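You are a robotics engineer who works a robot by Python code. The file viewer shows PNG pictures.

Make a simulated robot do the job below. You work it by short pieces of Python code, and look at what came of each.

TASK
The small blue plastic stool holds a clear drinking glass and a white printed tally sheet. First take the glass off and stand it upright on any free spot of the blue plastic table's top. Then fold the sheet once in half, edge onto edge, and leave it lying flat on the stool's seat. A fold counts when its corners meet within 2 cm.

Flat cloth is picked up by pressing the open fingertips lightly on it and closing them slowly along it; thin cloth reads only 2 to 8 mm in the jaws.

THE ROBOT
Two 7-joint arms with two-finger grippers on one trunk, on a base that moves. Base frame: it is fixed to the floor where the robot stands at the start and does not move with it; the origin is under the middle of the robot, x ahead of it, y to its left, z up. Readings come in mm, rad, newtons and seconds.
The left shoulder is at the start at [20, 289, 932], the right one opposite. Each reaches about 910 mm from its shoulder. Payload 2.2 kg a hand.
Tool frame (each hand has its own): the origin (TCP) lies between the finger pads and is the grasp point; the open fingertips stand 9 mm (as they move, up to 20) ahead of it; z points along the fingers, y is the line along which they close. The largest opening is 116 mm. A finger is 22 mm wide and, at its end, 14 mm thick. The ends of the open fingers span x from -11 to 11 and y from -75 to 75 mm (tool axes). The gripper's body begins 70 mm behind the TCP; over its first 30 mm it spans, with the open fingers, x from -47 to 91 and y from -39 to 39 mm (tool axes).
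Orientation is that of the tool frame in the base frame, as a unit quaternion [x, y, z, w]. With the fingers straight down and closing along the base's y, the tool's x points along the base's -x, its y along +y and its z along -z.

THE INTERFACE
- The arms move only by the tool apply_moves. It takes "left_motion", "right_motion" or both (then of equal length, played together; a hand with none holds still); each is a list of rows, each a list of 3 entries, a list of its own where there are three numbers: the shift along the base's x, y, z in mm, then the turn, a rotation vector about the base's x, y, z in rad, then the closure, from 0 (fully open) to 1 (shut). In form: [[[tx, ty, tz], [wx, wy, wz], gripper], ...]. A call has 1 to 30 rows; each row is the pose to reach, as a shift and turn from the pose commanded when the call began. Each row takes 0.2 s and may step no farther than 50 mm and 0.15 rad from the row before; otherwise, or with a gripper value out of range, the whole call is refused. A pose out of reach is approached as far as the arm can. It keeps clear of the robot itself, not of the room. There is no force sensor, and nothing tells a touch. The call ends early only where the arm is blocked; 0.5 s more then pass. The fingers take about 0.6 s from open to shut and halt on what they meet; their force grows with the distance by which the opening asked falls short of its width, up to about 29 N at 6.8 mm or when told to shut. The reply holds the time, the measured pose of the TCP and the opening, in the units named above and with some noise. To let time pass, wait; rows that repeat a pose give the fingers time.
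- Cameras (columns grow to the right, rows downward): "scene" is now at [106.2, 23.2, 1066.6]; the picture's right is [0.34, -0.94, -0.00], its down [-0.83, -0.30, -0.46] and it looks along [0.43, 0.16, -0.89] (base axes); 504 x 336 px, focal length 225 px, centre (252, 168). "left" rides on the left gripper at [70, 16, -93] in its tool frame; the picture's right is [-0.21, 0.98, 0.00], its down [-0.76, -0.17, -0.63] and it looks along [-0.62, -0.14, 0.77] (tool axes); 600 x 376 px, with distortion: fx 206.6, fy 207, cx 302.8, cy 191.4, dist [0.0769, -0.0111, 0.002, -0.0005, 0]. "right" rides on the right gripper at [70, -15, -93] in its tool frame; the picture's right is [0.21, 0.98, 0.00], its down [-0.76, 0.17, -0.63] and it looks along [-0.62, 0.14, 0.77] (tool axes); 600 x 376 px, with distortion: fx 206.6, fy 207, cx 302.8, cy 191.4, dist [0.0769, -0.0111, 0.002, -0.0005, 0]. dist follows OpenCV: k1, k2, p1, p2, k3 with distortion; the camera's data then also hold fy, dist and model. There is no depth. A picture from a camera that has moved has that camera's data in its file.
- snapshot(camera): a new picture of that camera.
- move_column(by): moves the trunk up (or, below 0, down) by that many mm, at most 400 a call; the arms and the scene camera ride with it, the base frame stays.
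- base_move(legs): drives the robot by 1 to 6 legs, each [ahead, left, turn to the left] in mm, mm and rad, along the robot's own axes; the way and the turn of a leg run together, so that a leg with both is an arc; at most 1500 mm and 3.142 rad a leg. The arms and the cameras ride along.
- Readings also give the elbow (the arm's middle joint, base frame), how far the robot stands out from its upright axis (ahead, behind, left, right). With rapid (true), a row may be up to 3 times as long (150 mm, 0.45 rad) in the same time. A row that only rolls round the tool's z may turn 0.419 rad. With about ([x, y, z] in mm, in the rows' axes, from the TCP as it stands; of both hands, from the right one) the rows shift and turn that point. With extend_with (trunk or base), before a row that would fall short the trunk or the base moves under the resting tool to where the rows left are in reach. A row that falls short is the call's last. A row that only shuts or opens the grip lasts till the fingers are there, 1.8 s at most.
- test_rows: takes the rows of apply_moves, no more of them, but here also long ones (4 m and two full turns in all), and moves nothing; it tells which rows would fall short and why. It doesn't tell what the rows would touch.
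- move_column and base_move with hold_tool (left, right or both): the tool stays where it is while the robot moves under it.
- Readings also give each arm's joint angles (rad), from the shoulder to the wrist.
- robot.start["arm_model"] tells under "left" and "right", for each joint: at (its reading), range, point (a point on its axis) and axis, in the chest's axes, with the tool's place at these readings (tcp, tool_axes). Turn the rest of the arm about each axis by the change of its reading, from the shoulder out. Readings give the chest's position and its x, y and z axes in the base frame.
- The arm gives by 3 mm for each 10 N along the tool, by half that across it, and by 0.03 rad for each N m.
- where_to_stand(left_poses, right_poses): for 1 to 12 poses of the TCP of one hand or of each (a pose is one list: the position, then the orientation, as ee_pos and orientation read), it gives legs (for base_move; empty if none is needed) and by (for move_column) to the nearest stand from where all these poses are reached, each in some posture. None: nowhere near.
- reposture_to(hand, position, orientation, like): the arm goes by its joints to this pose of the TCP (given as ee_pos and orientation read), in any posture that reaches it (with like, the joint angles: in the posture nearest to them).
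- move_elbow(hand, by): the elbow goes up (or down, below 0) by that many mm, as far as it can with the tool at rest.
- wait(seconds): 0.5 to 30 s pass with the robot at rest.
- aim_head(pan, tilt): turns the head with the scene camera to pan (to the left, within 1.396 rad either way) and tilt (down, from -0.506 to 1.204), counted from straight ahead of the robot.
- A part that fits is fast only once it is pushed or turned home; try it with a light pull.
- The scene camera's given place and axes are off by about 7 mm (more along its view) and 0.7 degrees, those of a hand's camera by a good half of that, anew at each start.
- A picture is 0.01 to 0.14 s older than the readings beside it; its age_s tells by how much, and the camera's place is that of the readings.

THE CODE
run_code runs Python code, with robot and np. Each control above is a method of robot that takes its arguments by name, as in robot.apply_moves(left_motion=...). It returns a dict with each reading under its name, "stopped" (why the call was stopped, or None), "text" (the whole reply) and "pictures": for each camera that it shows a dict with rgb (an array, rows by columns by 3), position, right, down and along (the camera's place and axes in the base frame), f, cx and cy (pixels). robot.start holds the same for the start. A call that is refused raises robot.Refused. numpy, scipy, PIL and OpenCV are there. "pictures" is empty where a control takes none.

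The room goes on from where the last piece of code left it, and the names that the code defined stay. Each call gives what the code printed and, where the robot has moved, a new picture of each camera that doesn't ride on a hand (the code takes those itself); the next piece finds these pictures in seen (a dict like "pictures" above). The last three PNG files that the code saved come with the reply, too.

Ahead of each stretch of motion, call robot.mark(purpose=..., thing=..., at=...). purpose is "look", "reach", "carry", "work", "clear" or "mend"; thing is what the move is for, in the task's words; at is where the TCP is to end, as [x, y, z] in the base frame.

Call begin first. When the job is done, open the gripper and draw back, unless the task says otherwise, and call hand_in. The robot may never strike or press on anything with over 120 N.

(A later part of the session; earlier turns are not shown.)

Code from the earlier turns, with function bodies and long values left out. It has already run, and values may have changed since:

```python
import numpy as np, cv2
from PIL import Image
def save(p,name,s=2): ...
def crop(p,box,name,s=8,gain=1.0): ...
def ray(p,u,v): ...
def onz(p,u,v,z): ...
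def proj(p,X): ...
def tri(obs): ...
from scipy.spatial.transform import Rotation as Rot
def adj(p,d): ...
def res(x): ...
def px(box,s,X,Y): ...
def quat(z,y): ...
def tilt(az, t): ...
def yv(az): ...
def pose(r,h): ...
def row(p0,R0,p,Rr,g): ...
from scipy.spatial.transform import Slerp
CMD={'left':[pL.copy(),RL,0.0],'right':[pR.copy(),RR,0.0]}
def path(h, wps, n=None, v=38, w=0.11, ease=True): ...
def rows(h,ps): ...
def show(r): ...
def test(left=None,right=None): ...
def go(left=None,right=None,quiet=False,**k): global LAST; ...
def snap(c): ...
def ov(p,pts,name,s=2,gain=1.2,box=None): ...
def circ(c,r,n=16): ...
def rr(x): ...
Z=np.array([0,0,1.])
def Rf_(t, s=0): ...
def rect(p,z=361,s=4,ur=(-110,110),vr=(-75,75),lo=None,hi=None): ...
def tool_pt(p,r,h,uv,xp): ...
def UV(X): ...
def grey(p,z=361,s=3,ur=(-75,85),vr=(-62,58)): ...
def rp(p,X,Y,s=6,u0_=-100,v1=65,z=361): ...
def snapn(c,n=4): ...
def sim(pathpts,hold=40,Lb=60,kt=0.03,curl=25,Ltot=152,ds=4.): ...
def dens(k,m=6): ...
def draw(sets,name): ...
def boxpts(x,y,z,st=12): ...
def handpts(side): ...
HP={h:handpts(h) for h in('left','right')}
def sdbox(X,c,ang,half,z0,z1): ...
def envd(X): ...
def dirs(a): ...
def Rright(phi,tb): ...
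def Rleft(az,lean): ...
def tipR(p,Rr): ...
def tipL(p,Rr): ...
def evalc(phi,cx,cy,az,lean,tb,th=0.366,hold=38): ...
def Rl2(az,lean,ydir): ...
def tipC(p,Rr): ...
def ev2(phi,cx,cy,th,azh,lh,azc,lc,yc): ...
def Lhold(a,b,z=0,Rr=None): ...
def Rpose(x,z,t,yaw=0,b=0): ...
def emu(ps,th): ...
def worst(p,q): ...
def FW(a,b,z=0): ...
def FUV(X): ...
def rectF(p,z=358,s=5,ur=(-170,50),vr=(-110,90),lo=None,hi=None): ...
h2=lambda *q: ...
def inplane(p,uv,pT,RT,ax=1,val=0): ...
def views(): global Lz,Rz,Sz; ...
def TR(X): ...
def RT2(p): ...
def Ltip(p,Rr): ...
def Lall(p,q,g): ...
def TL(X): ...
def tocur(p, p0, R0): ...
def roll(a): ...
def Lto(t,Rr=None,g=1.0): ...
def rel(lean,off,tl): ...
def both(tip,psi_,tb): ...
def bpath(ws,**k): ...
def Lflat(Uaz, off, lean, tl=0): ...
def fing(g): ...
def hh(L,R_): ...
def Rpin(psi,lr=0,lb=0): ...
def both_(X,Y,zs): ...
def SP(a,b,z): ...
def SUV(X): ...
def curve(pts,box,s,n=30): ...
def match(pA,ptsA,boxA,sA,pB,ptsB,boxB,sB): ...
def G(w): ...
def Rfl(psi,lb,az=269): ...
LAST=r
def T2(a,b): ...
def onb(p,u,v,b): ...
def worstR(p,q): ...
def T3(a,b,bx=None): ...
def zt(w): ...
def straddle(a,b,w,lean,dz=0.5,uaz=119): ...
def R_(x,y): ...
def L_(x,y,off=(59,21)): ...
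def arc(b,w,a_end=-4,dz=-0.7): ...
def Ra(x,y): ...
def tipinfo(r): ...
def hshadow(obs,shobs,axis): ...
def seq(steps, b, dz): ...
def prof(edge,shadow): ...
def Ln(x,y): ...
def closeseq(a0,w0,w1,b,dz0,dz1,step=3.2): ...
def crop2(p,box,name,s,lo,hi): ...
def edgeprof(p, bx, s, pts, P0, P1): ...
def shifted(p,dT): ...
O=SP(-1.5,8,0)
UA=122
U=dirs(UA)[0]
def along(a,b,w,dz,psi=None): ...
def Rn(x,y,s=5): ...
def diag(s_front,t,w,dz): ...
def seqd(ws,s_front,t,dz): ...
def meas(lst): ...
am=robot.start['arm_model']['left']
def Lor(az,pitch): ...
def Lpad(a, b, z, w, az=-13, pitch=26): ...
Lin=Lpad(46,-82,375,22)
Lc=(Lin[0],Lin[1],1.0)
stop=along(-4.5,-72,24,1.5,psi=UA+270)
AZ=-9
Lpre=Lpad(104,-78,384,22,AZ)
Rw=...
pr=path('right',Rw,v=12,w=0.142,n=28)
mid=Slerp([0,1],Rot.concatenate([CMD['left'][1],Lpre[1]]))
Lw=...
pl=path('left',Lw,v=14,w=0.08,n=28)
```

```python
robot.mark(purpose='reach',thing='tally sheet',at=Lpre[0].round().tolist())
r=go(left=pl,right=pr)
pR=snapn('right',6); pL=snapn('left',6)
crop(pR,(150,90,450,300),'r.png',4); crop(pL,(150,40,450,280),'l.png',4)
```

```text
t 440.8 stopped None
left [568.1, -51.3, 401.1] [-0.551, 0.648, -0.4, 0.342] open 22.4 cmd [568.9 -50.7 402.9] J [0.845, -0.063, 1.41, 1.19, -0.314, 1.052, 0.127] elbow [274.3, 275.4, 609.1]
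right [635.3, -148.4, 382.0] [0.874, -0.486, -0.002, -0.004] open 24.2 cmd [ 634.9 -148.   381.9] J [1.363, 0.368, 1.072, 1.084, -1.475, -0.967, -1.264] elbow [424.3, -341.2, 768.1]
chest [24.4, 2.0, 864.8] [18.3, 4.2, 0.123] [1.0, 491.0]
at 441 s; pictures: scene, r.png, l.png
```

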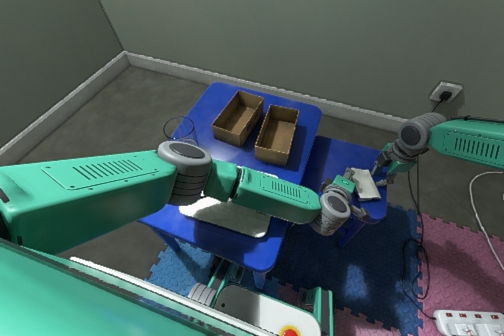

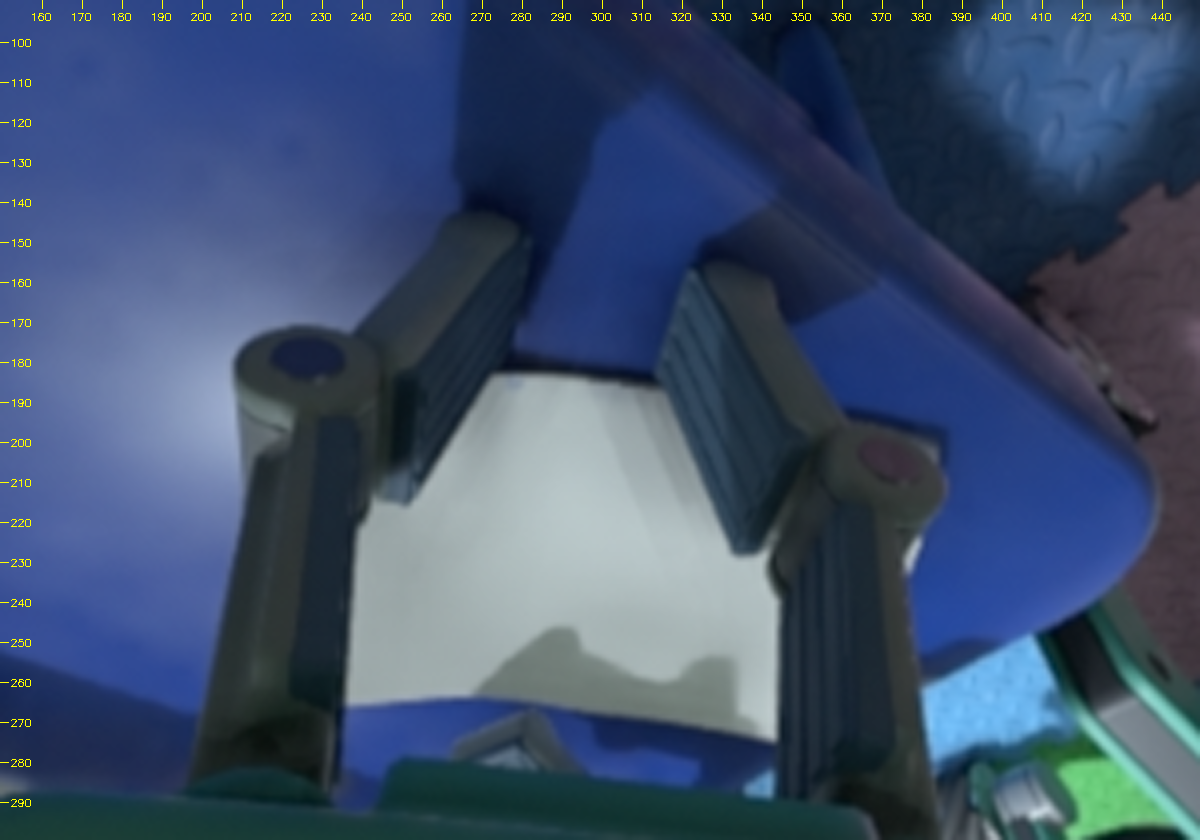

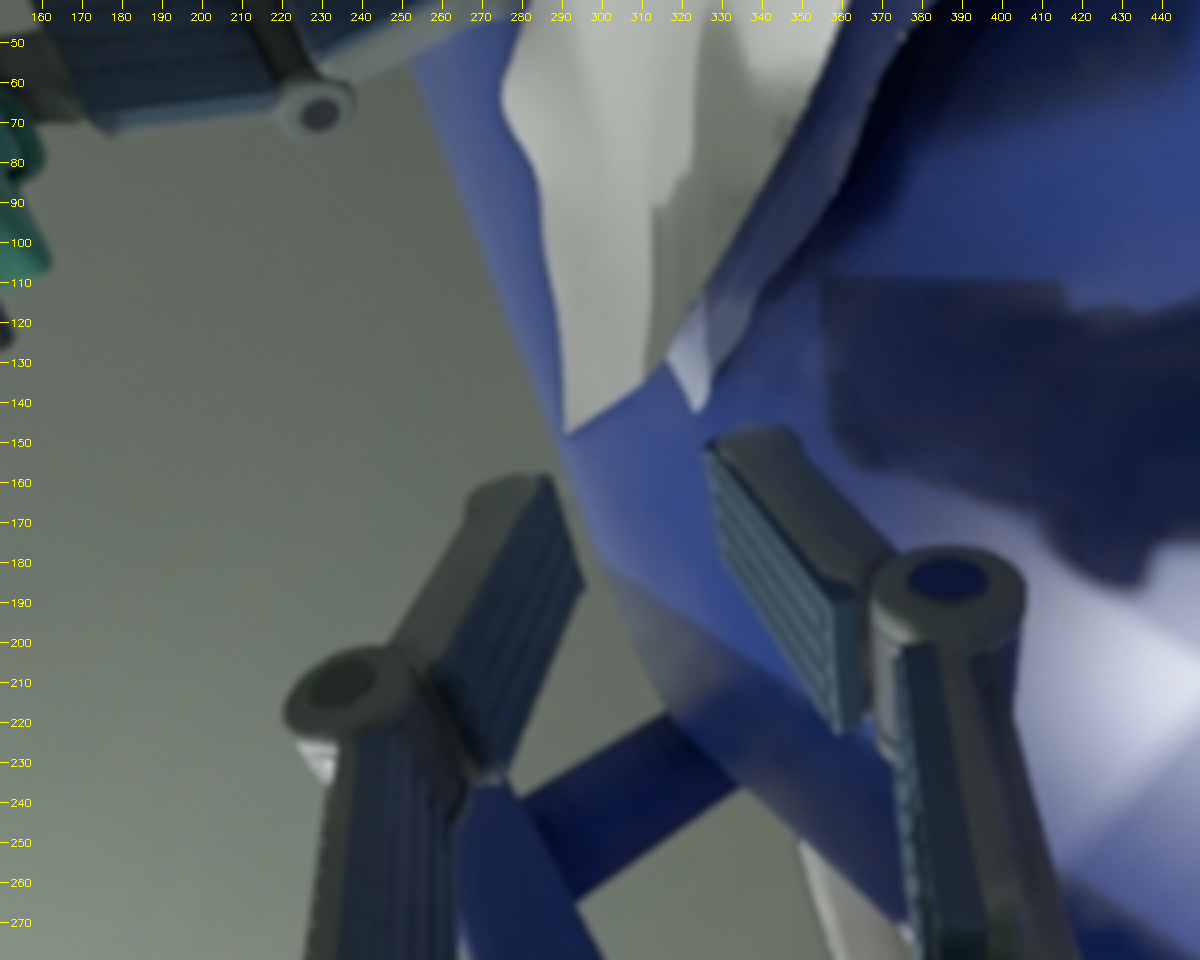

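```python
def cropU(p,box,name,s=4,gain=1.0):
    crop(p,box,name,s,gain); Image.open(name).rotate(-90,expand=True).save(name)
bL=(150,40,450,280)
def Lq(x,y,s=4): return (pL,)+px(bL,s,x,y)
def ona(p,u,v,a):
    o,d=ray(p,u,v); return o+d*(a-(o-O)@U)/(d@U)
print('cam',SUV(pL['position']))
print('topfar',SUV(onb(*Lq(567,435),-101.5)),'botfar',SUV(onb(*Lq(698,413),-97.8)))
print('top edge',[SUV(ona(*Lq(*q),79.5)).tolist() for q in[(567,435),(640,385),(700,290),(760,180),(820,70)]])
print('bot edge',[SUV(ona(*Lq(*q),85)).tolist() for q in[(698,413),(715,375),(760,295),(830,200),(880,90)]])
Lm=pose(LAST,'left'); 
for nm,tp in[('lower in',[11,11.2,20.6]),('upper in',[11,-11.2,20.6])]:
    X=Lm[0]+Lm[1].apply(tp); u,v=proj(pL,X); print(nm,SUV(X),((u-bL[0]+.5)*4).round(),((v-bL[1]+.5)*4).round())
cropU(pL,(220,0,440,220),'l.png',5)
```

```text
cam [119.8  48.6 429.9]
topfar [  81.6 -101.5  388.7] botfar [ 88.8 -97.8 364.7]
top edge [[79.5, -109.9, 386.4], [79.5, -97.7, 372.6], [79.5, -63.7, 370.8], [79.5, -38.2, 371.1], [79.5, -21.7, 371.3]]
bot edge [[85.0, -115.8, 356.6], [85.0, -91.7, 361.0], [85.0, -59.7, 364.9], [85.0, -37.8, 364.4], [85.0, -18.7, 369.1]]
lower in [ 95.8 -69.5 381.9] 675.0 431.0
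upper in [ 89.2 -77.  401.9] 534.0 459.0
at 441 s; pictures: l.png
```

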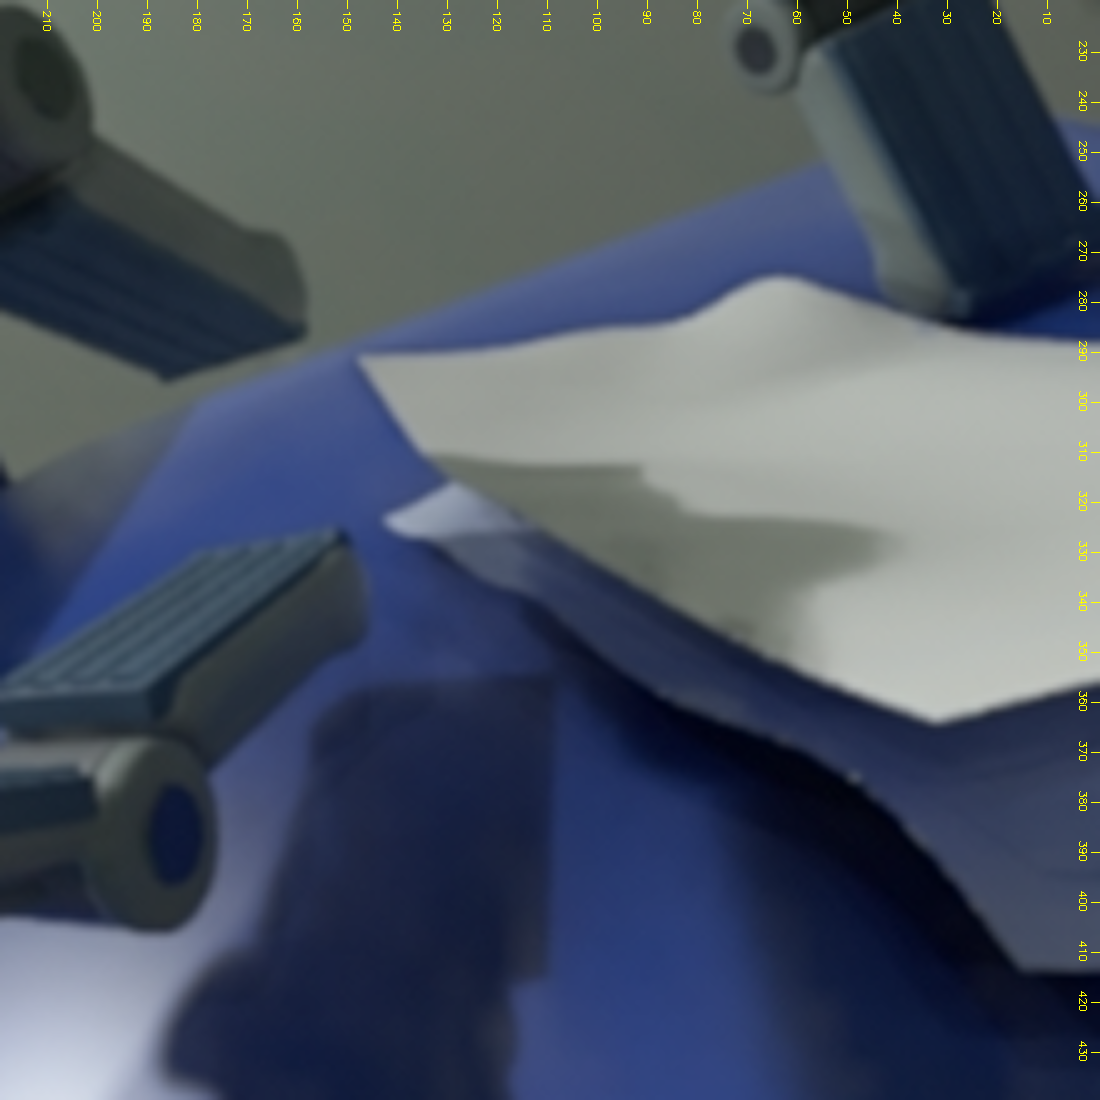

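```python
bU=(220,0,440,220)
def Uq(X,Y,s=5,box=bU):  # pixel in the rotated crop
    H=(box[3]-box[1])*s
    return (pL,)+px(box,s,Y,H-1-X)
print('topnear',SUV(onb(*Uq(938,722),-0.2)),'botnear',SUV(onb(*Uq(1020,970),0.7)))
for a_t in(83,85,87):
    print(a_t,'top',[SUV(ona(*Uq(*q),a_t))[1:].tolist() for q in[(358,357),(425,452),(530,520),(650,600),(780,665),(938,722)]])
for a_b in(87,89):
    print(a_b,'bot',[SUV(ona(*Uq(*q),a_b))[1:].tolist() for q in[(385,520),(440,550),(530,600),(660,692),(850,775),(930,860),(1020,970)]])
```

```text
topnear [ 8.630e+01 -2.000e-01  3.832e+02] botnear [ 87.5   0.7 367.5]
83 top [[-94.3, 390.7], [-82.1, 378.0], [-55.2, 376.1], [-35.0, 374.4], [-18.9, 375.6], [-5.0, 378.6]]
85 top [[-86.5, 392.8], [-75.0, 380.8], [-49.6, 379.1], [-30.5, 377.4], [-15.2, 378.5], [-2.1, 381.4]]
87 top [[-78.8, 395.0], [-67.9, 383.6], [-43.9, 382.0], [-25.9, 380.4], [-11.6, 381.5], [0.8, 384.2]]
87 bot [[-104.0, 362.1], [-80.2, 365.2], [-53.6, 368.6], [-31.0, 368.7], [-8.6, 374.5], [-4.1, 371.2], [-0.0, 366.5]]
89 bot [[-94.7, 366.2], [-72.3, 369.2], [-47.3, 372.3], [-26.2, 372.4], [-5.2, 377.8], [-0.9, 374.7], [2.9, 370.4]]
at 441 s; pictures: none, as the robot has not moved
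```

```python
L1=Lpad(93,-92,381,22,AZ)
robot.mark(purpose='reach',thing='tally sheet',at=L1[0].round().tolist())
r=go(left=path('left',[L1],v=7,w=0.08))
pL=snapn('left',6); pR=snapn('right',4)
bU=(250,50,410,230); cropU(pL,bU,'l.png',6); crop(pR,(150,150,450,320),'r.png',3)
```

```text
t 441.8 stopped None
left [586.2, -55.2, 398.6] [-0.551, 0.648, -0.4, 0.342] open 21.8 cmd [586.6 -52.6 399.9] J [0.857, -0.098, 1.414, 1.101, -0.304, 0.997, 0.136] elbow [280.9, 259.3, 615.9]
right [635.3, -148.4, 381.9] [0.874, -0.486, -0.002, -0.004] open 24.2 cmd [ 634.9 -148.   381.9] J [1.363, 0.368, 1.072, 1.084, -1.475, -0.967, -1.264] elbow [424.3, -341.2, 768.1]
chest [24.5, 1.9, 864.8] [18.3, 4.2, 0.123] [1.0, 491.0]
at 442 s; pictures: scene, l.png, r.png
```

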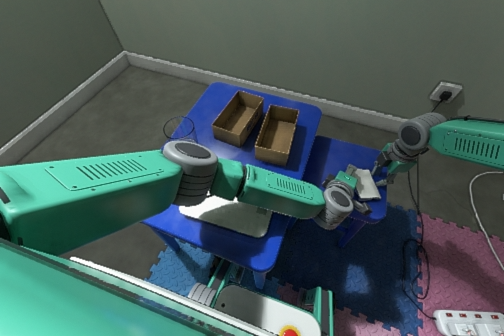

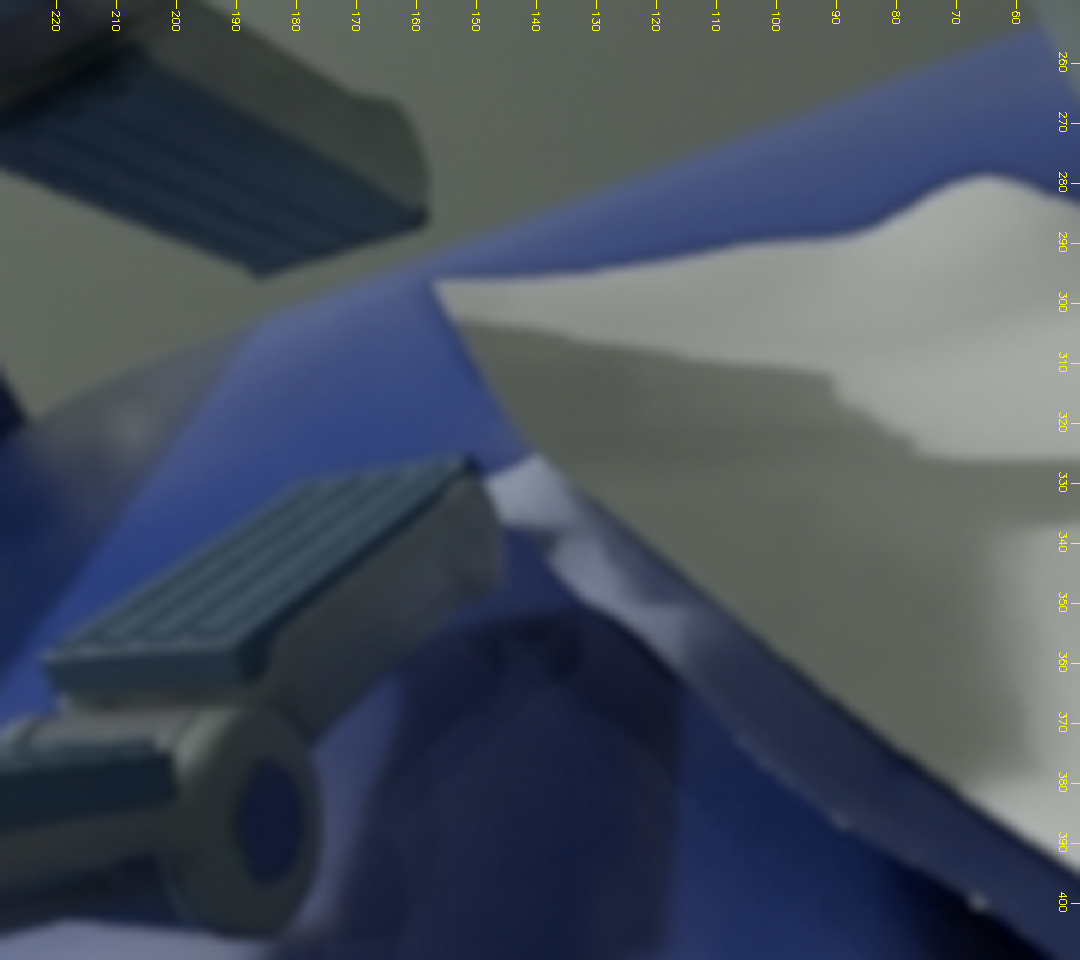

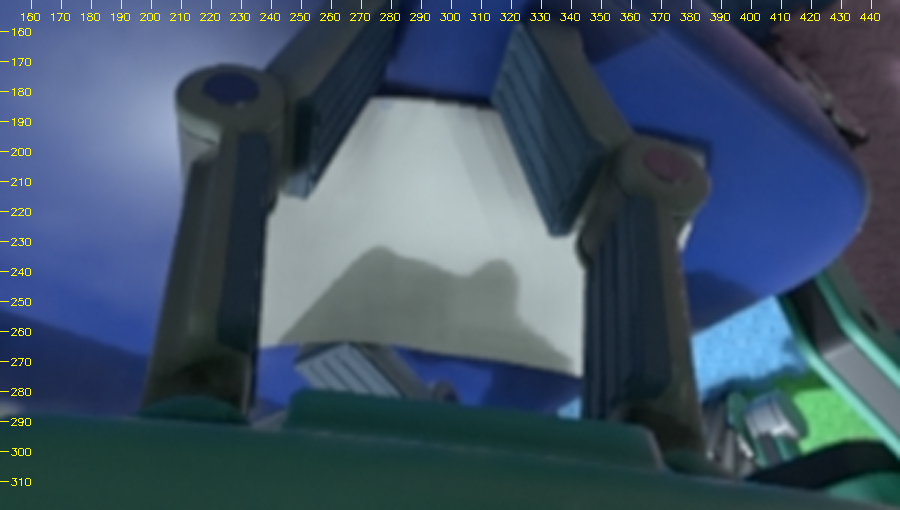

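```python
bR=(150,150,450,320)
def Rq(x,y,s=3): return (pR,)+px(bR,s,x,y)
def Uq(X,Y,s=6,box=None):
    box=box or bU; H=(box[3]-box[1])*s
    return (pL,)+px(box,s,Y,H-1-X)
def curve_tri(ptsL,ptsR):
    R=np.array(ptsR,float); t=np.linspace(0,len(R)-1,200); RR=np.c_[np.interp(t,range(len(R)),R[:,0]),np.interp(t,range(len(R)),R[:,1])]
    out=[]
    for q in ptsL:
        res=[tri([Uq(*q),Rq(*r_)]) for r_ in RR]; i=int(np.argmin([e[0] for X,e in res])); out.append((SUV(res[i][0]).tolist(),res[i][1][0]))
    return out
for o in curve_tri([(470,350),(505,410),(535,452),(600,508),(700,588),(850,712)],[(200,352),(262,346),(330,342),(420,352),(500,363),(582,378)]): print(o)
Lm=pose(LAST,'left'); c0=Lm[0]+Lm[1].apply([11,10.9,20.6]); print('corner',SUV(c0))
def toU(X,s=6):
    u,v=proj(pL,X); return np.array([(bU[3]-bU[1])*s-1-(v-bU[1]+.5)*s,(u-bU[0]+.5)*s])
off=np.array([470,457])-toU(c0); print('off',off)
im=np.array(Image.open('l.png'))
for d in range(0,24,4):
    for dz,col in((0,(255,60,0)),(-12,(0,255,0))):
        q=toU(c0-U*d+Z*dz)+off; cv2.circle(im,(int(q[0]),int(q[1])),3,col,-1)
Image.fromarray(im).save('l.png')
```

```text
([80.4, -94.8, 382.6], 0.0)
([82.5, -81.4, 379.9], 0.0)
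([83.6, -71.3, 379.0], 0.0)
([83.9, -56.4, 378.9], 0.0)
([84.1, -39.9, 379.1], 0.0)
([84.5, -22.6, 379.6], 0.0)
corner [ 82.8 -82.9 379.6]
off [-27.23022515  46.55709493]
at 442 s; pictures: l.png
```

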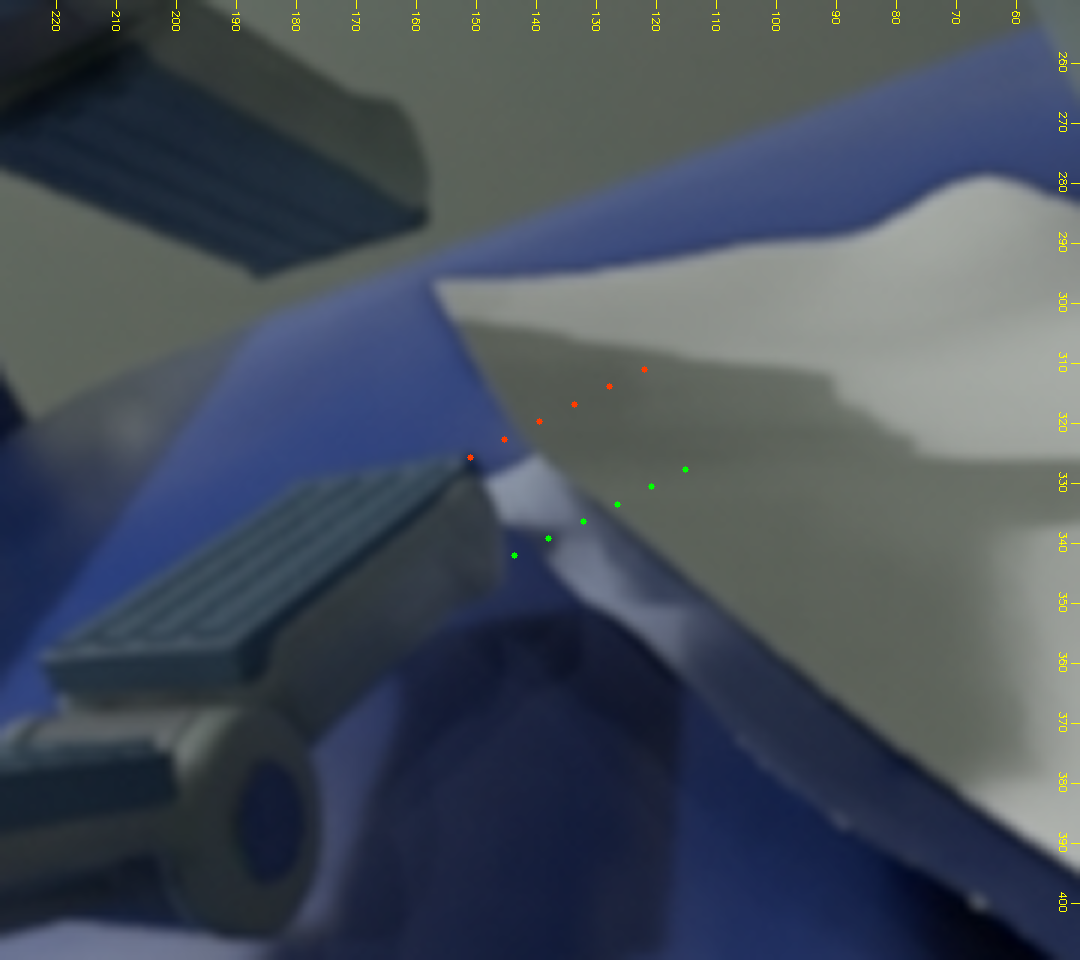

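```python
def Uq(X,Y,s=6,box=None,off=(6.3,3.0)):
    box=box or bU; H=(box[3]-box[1])*s; u,v=px(box,s,Y,H-1-X)
    return (pL,u-off[0],v-off[1])
print('top');
for o in curve_tri([(470,350),(505,410),(535,452),(600,508),(700,588)],[(200,352),(262,346),(330,342),(420,352),(500,363),(582,378)]): print(o)
print('topfar',SUV(onb(*Uq(432,282),-101.5)))
for a_b in(84,86): print(a_b,'bot',[SUV(ona(*Uq(*q),a_b))[1:].tolist() for q in[(480,490),(505,522),(548,535),(553,565),(600,605),(680,680)]])
print('pad corner',SUV(onb(*Uq(470,457),-83)),'back corner',SUV(onb(*Uq(500,590),-79.5)))
crop2(pL,(315,120,365,175),'a.png',16,20,140); Image.open('a.png').rotate(-90,expand=True).save('a.png')
```

```text
top
([76.5, -96.3, 385.1], 0.0)
([78.8, -83.2, 382.0], 0.1)
([80.3, -72.7, 381.0], 0.1)
([81.0, -57.5, 380.6], 0.0)
([81.6, -40.7, 380.5], 0.0)
topfar [  76.1 -101.5  392.8]
84 bot [[-85.7, 374.2], [-80.7, 372.1], [-65.5, 376.5], [-68.6, 372.0], [-58.5, 372.2], [-45.7, 371.5]]
86 bot [[-75.2, 378.9], [-70.6, 377.0], [-56.7, 380.9], [-59.5, 376.8], [-50.3, 377.0], [-38.6, 376.4]]
pad corner [ 84.  -83.  379.2] back corner [ 87.6 -79.5 366.3]
at 442 s; pictures: a.png
```

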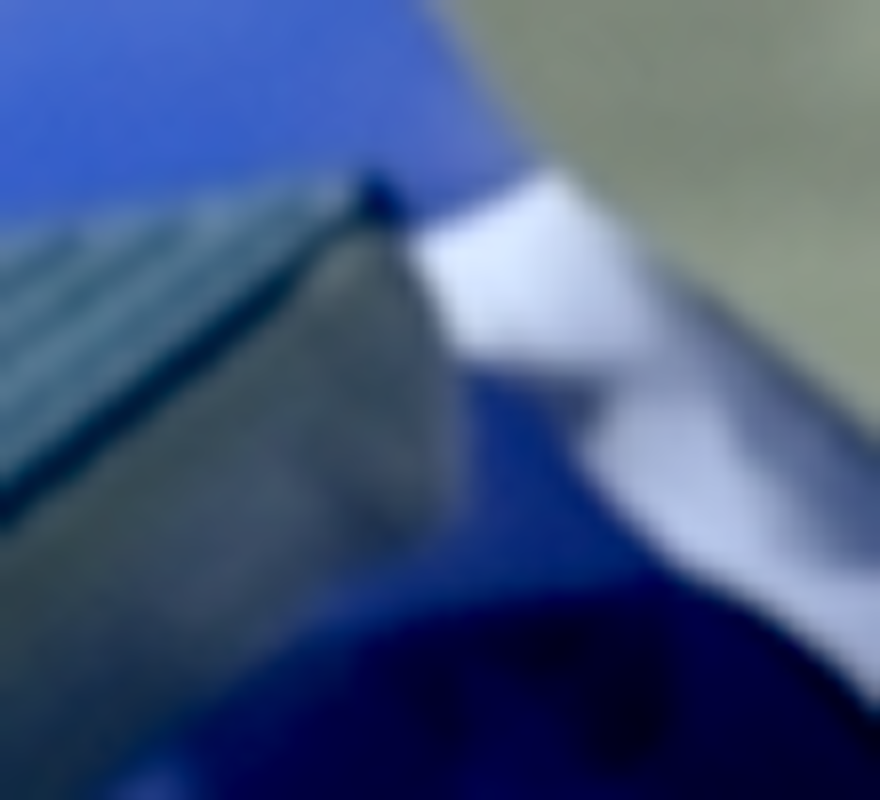

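```python
Lw=[Lpad(93,-100,383.3,22,AZ),Lpad(86,-101,383.3,22,AZ),Lpad(77,-99,381,22,AZ)]
robot.mark(purpose='reach',thing='tally sheet',at=Lw[-1][0].round().tolist())
r=go(left=path('left',Lw,v=4,w=0.08))
pL=snapn('left',6); pR=snapn('right',4)
cropU(pL,bU,'l.png',6); crop(pR,bR,'r.png',3)
```

```text
t 443.9 stopped None
left [598.7, -65.0, 399.1] [-0.55, 0.648, -0.401, 0.342] open 21.8 cmd [601.  -62.4 399.9] J [0.867, -0.147, 1.415, 1.012, -0.291, 0.951, 0.141] elbow [279.9, 242.0, 621.7]
right [635.3, -148.4, 382.0] [0.874, -0.486, -0.002, -0.004] open 24.2 cmd [ 634.9 -148.   381.9] J [1.365, 0.368, 1.072, 1.084, -1.475, -0.967, -1.264] elbow [424.3, -341.2, 768.1]
chest [24.5, 1.8, 864.8] [18.3, 4.2, 0.123] [1.0, 491.0]
at 444 s; pictures: scene, l.png, r.png
```

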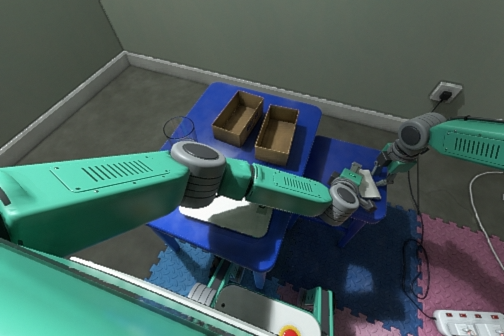

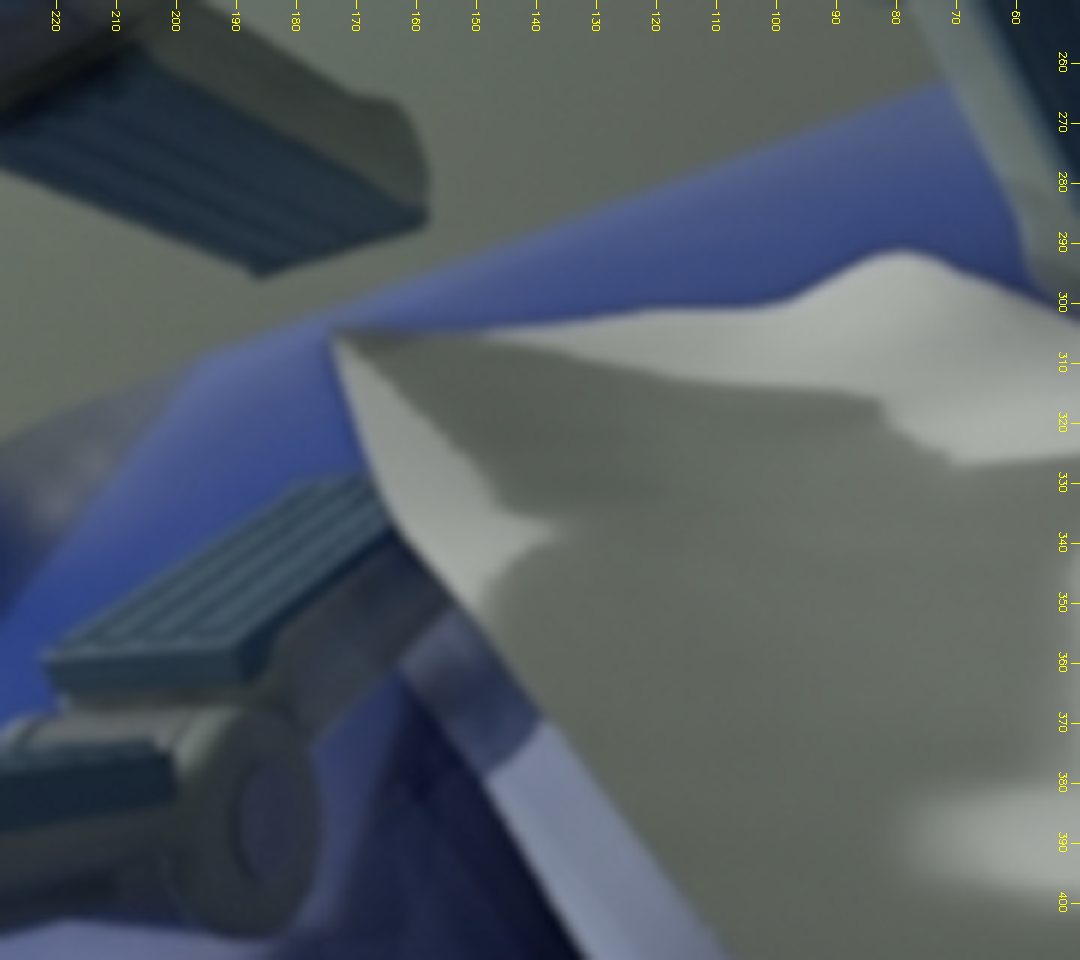

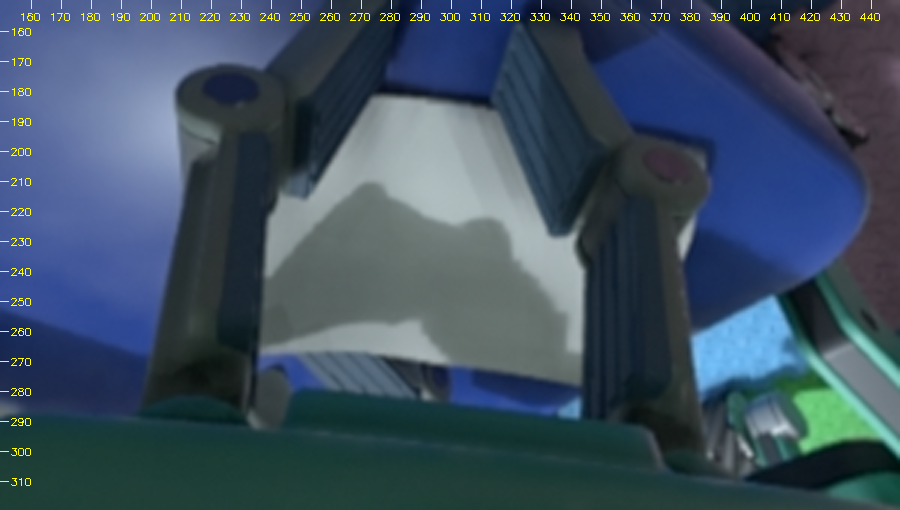

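```python
Lw=[Lpad(62,-94,378.5,22,AZ),Lpad(50,-88,376.5,22,AZ)]
robot.mark(purpose='reach',thing='tally sheet',at=Lw[-1][0].round().tolist())
print(hh(Lw[-1],CMD['right']))
r=go(left=path('left',Lw,v=4,w=0.08))
pL=snapn('left',6); pR=snapn('right',4)
bU=(230,50,430,270); cropU(pL,bU,'l.png',5); crop(pR,bR,'r.png',3)
```

```text
(np.float64(22.2), array([ 14., -40., -15.]), array([-33.,   0., -70.]))
t 446.3 stopped None
left [604.4, -93.5, 393.4] [-0.55, 0.648, -0.401, 0.342] open 21.8 cmd [606.  -91.2 395.4] J [0.857, -0.257, 1.405, 0.846, -0.297, 0.899, 0.166] elbow [273.0, 203.7, 625.8]
right [635.3, -148.4, 381.9] [0.874, -0.486, -0.002, -0.004] open 24.2 cmd [ 634.9 -148.   381.9] J [1.365, 0.368, 1.072, 1.084, -1.475, -0.967, -1.264] elbow [424.3, -341.2, 768.1]
chest [24.5, 1.6, 864.8] [18.3, 4.2, 0.123] [1.0, 491.0]
at 446 s; pictures: scene, l.png, r.png
```

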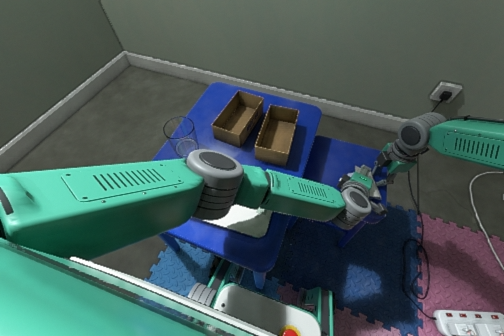

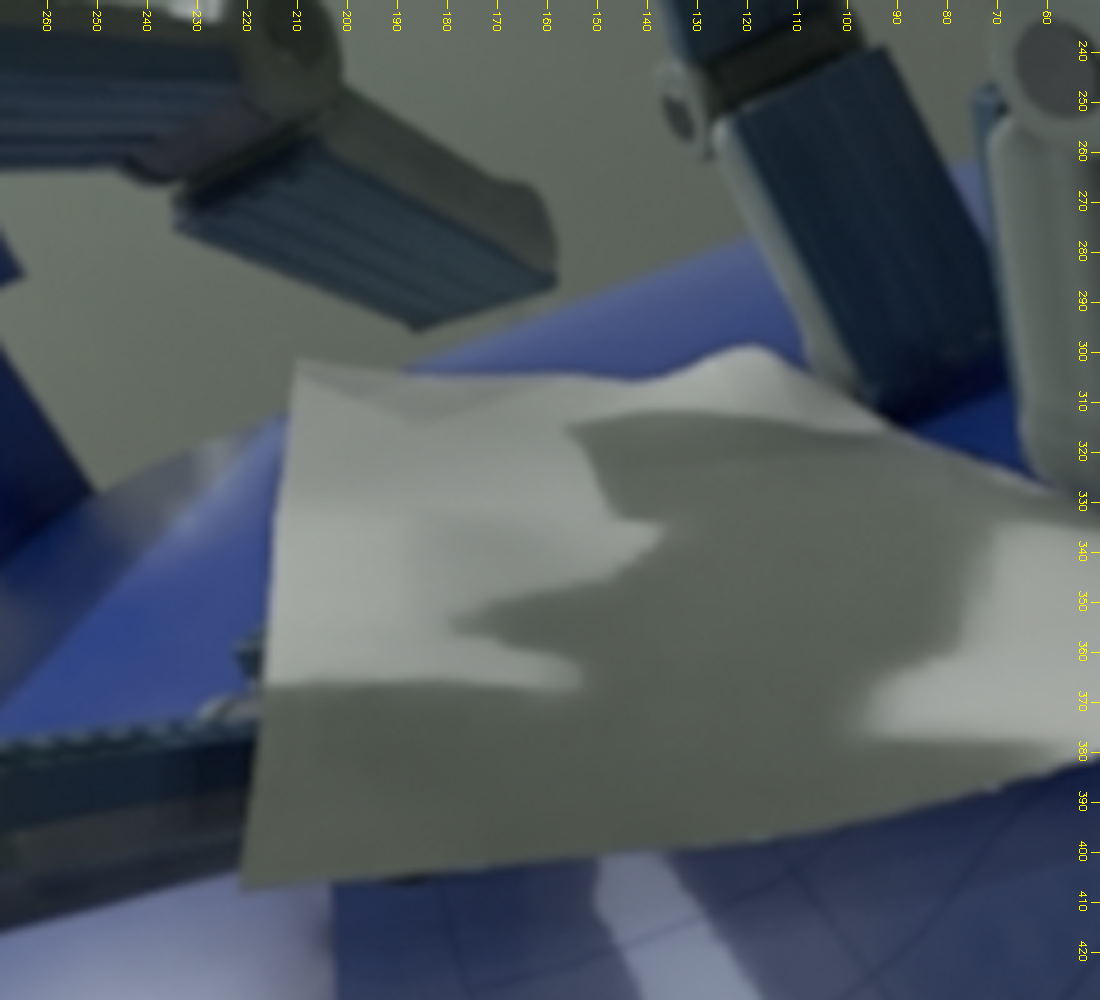

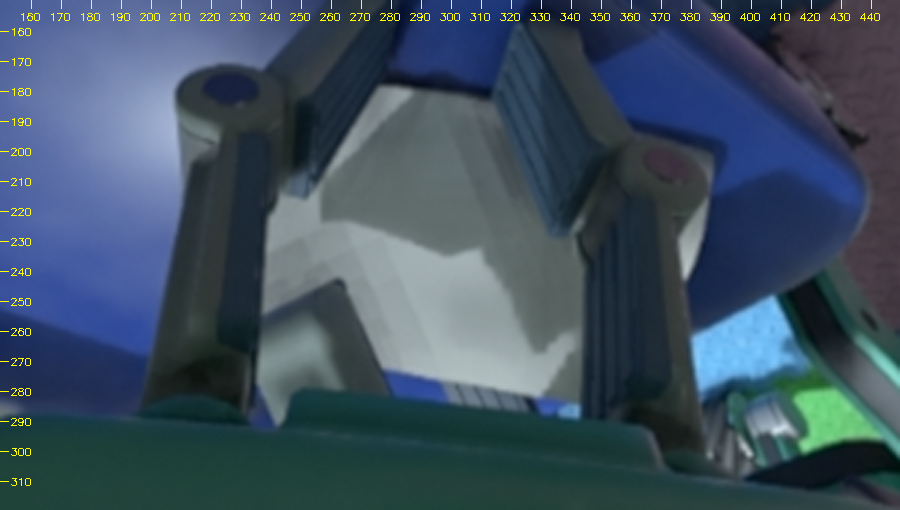

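```python
Lc=(CMD['left'][0].copy(),CMD['left'][1],1.0)
PS=UA+229
Rw=[along(-6,-78,22,20,psi=UA+270),along(10,-112,14,48,psi=UA+258),along(48,-134,4,62,psi=UA+238),along(76,-116,3,62,psi=PS)]
pr=path('right',Rw,v=16,w=0.1)
n=len(pr); g0=CMD['left'][2]
pl=[(Lc[0],Lc[1],min(1.0,g0+(1-g0)*(i+1)/4)) for i in range(n)]
print(n,[round(hh(a,b)[0]) for a,b in zip(pl,pr)],[worstR(p[0],p[1])[0] for p in pr[::3]])
print(test(left=pl,right=pr))
```

```text
13 [25, 27, 31, 25, 17, 13, 14, 16, 19, 19, 15, 12, 12] [168, 159, 135, 113, 100]
every row is in reach
at 446 s; pictures: scene
```

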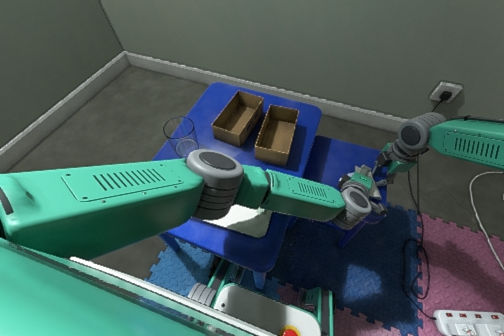

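```python
Rw=[along(-9,-80,22,22,psi=UA+270),along(2,-122,12,50,psi=UA+258),along(45,-144,4,64,psi=UA+238),along(78,-124,3,64,psi=PS)]
pr=path('right',Rw,v=17,w=0.1)
n=len(pr)
pl=[(Lc[0],Lc[1],min(1.0,g0+(1-g0)*(i+1)/4)) for i in range(n)]
cl=[round(hh(a,b)[0]) for a,b in zip(pl,pr)]; print(n,cl)
assert min(cl)>=16
robot.mark(purpose='reach',thing='tally sheet',at=Rw[-1][0].round().tolist())
r=go(left=pl,right=pr)
pL=snapn('left',6); pR=snapn('right',6)
cropU(pL,bU,'l.png',5); bR=(180,0,460,230); crop(pR,bR,'r.png',4)
```

```text
13 [25, 30, 36, 31, 27, 26, 25, 25, 27, 25, 22, 20, 19]
t 449.3 stopped None
left [604.4, -93.8, 393.5] [-0.551, 0.647, -0.402, 0.34] open 1.4 cmd [606.  -91.2 395.4] J [0.855, -0.258, 1.403, 0.84, -0.3, 0.892, 0.175] elbow [273.0, 203.2, 624.6]
right [634.5, -50.3, 442.4] [-0.648, 0.761, -0.001, 0.004] open 3.2 cmd [635.3 -50.5 442.7] J [1.459, 0.194, 1.072, 1.052, -1.408, -1.058, -0.436] elbow [436.3, -277.9, 803.9]
chest [23.1, 3.0, 866.5] [18.3, 4.2, 0.123] [1.0, 491.0]
at 450 s; pictures: scene, l.png, r.png
```

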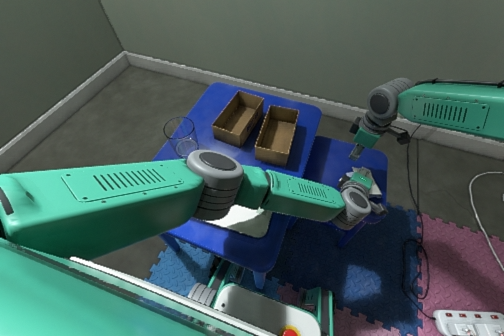

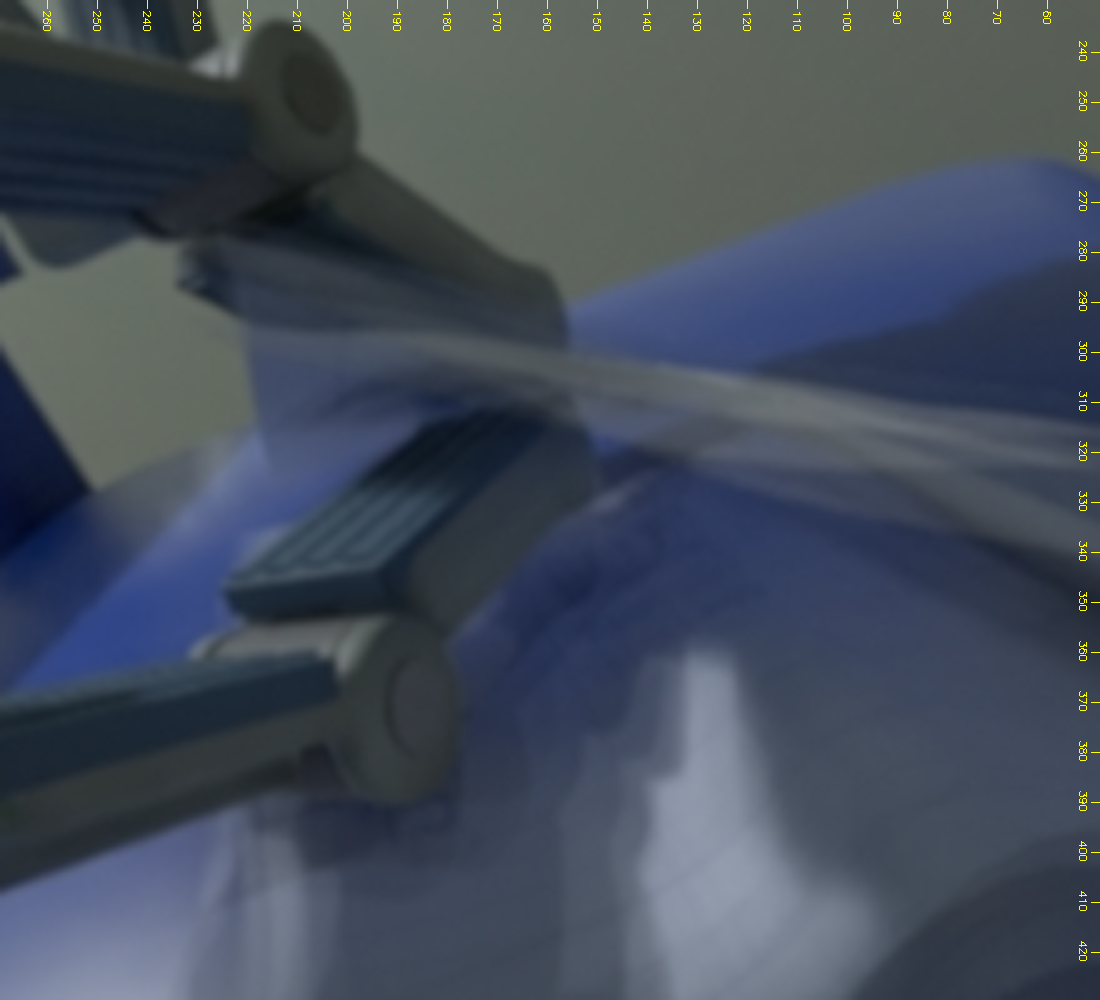

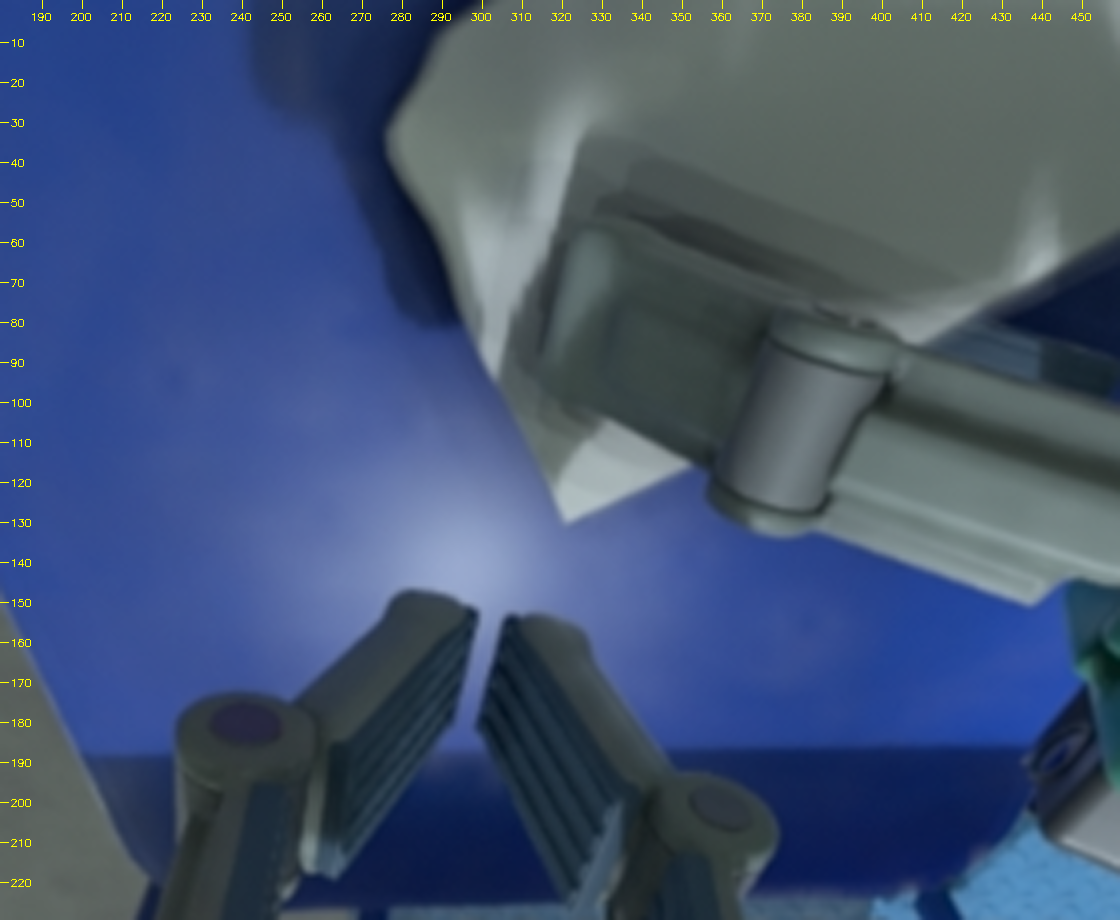

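```python
pL=snapn('left',4); pR=snapn('right',6)
Lm=pose(LAST,'left')
def inL(X): return Lm[1].inv().apply(np.asarray(X)-Lm[0]).round(1)
def onLy(p,u,v,y):
    o,d=ray(p,u,v); n=Lm[1].apply([0,1,0]); return o+d*((Lm[0]+n*y-o)@n)/(d@n)
def Rq(x,y,s=4): return (pR,)+px(bR,s,x,y)
for y in(0,-4,-8):
    X=onLy(*Rq(566,522),y); print(y,inL(X),SUV(X))
for nm,q,y in[('finger tip in',(570,222),-13),('finger tip out',(545,388),-13),('pad in',(590,205),0),('far edge',(495,380),0),('far edge',(440,215),0),('free edge',(690,468),0),('free edge',(925,343),0)]:
    print(nm,inL(onLy(*Rq(*q),y)))
cropU(pL,(150,0,550,376),'l.png',3); crop(pR,(150,0,600,230),'r.png',3)
```

```text
0 [-35.    0.   12.5] [  76.6 -106.4  387.8]
-4 [-33.4  -4.   11.3] [  74.9 -105.8  391.9]
-8 [-31.8  -8.   10.1] [  73.2 -105.3  396.1]
finger tip in [  9.6 -13.   20.3]
finger tip out [-11.4 -13.   18. ]
pad in [11.   0.  22.7]
far edge [-16.6  -0.   32.2]
far edge [ 3.5  0.  47.5]
free edge [-18.4   0.   -5.7]
free edge [  7.4   0.  -30.1]
at 454 s; pictures: l.png, r.png
```

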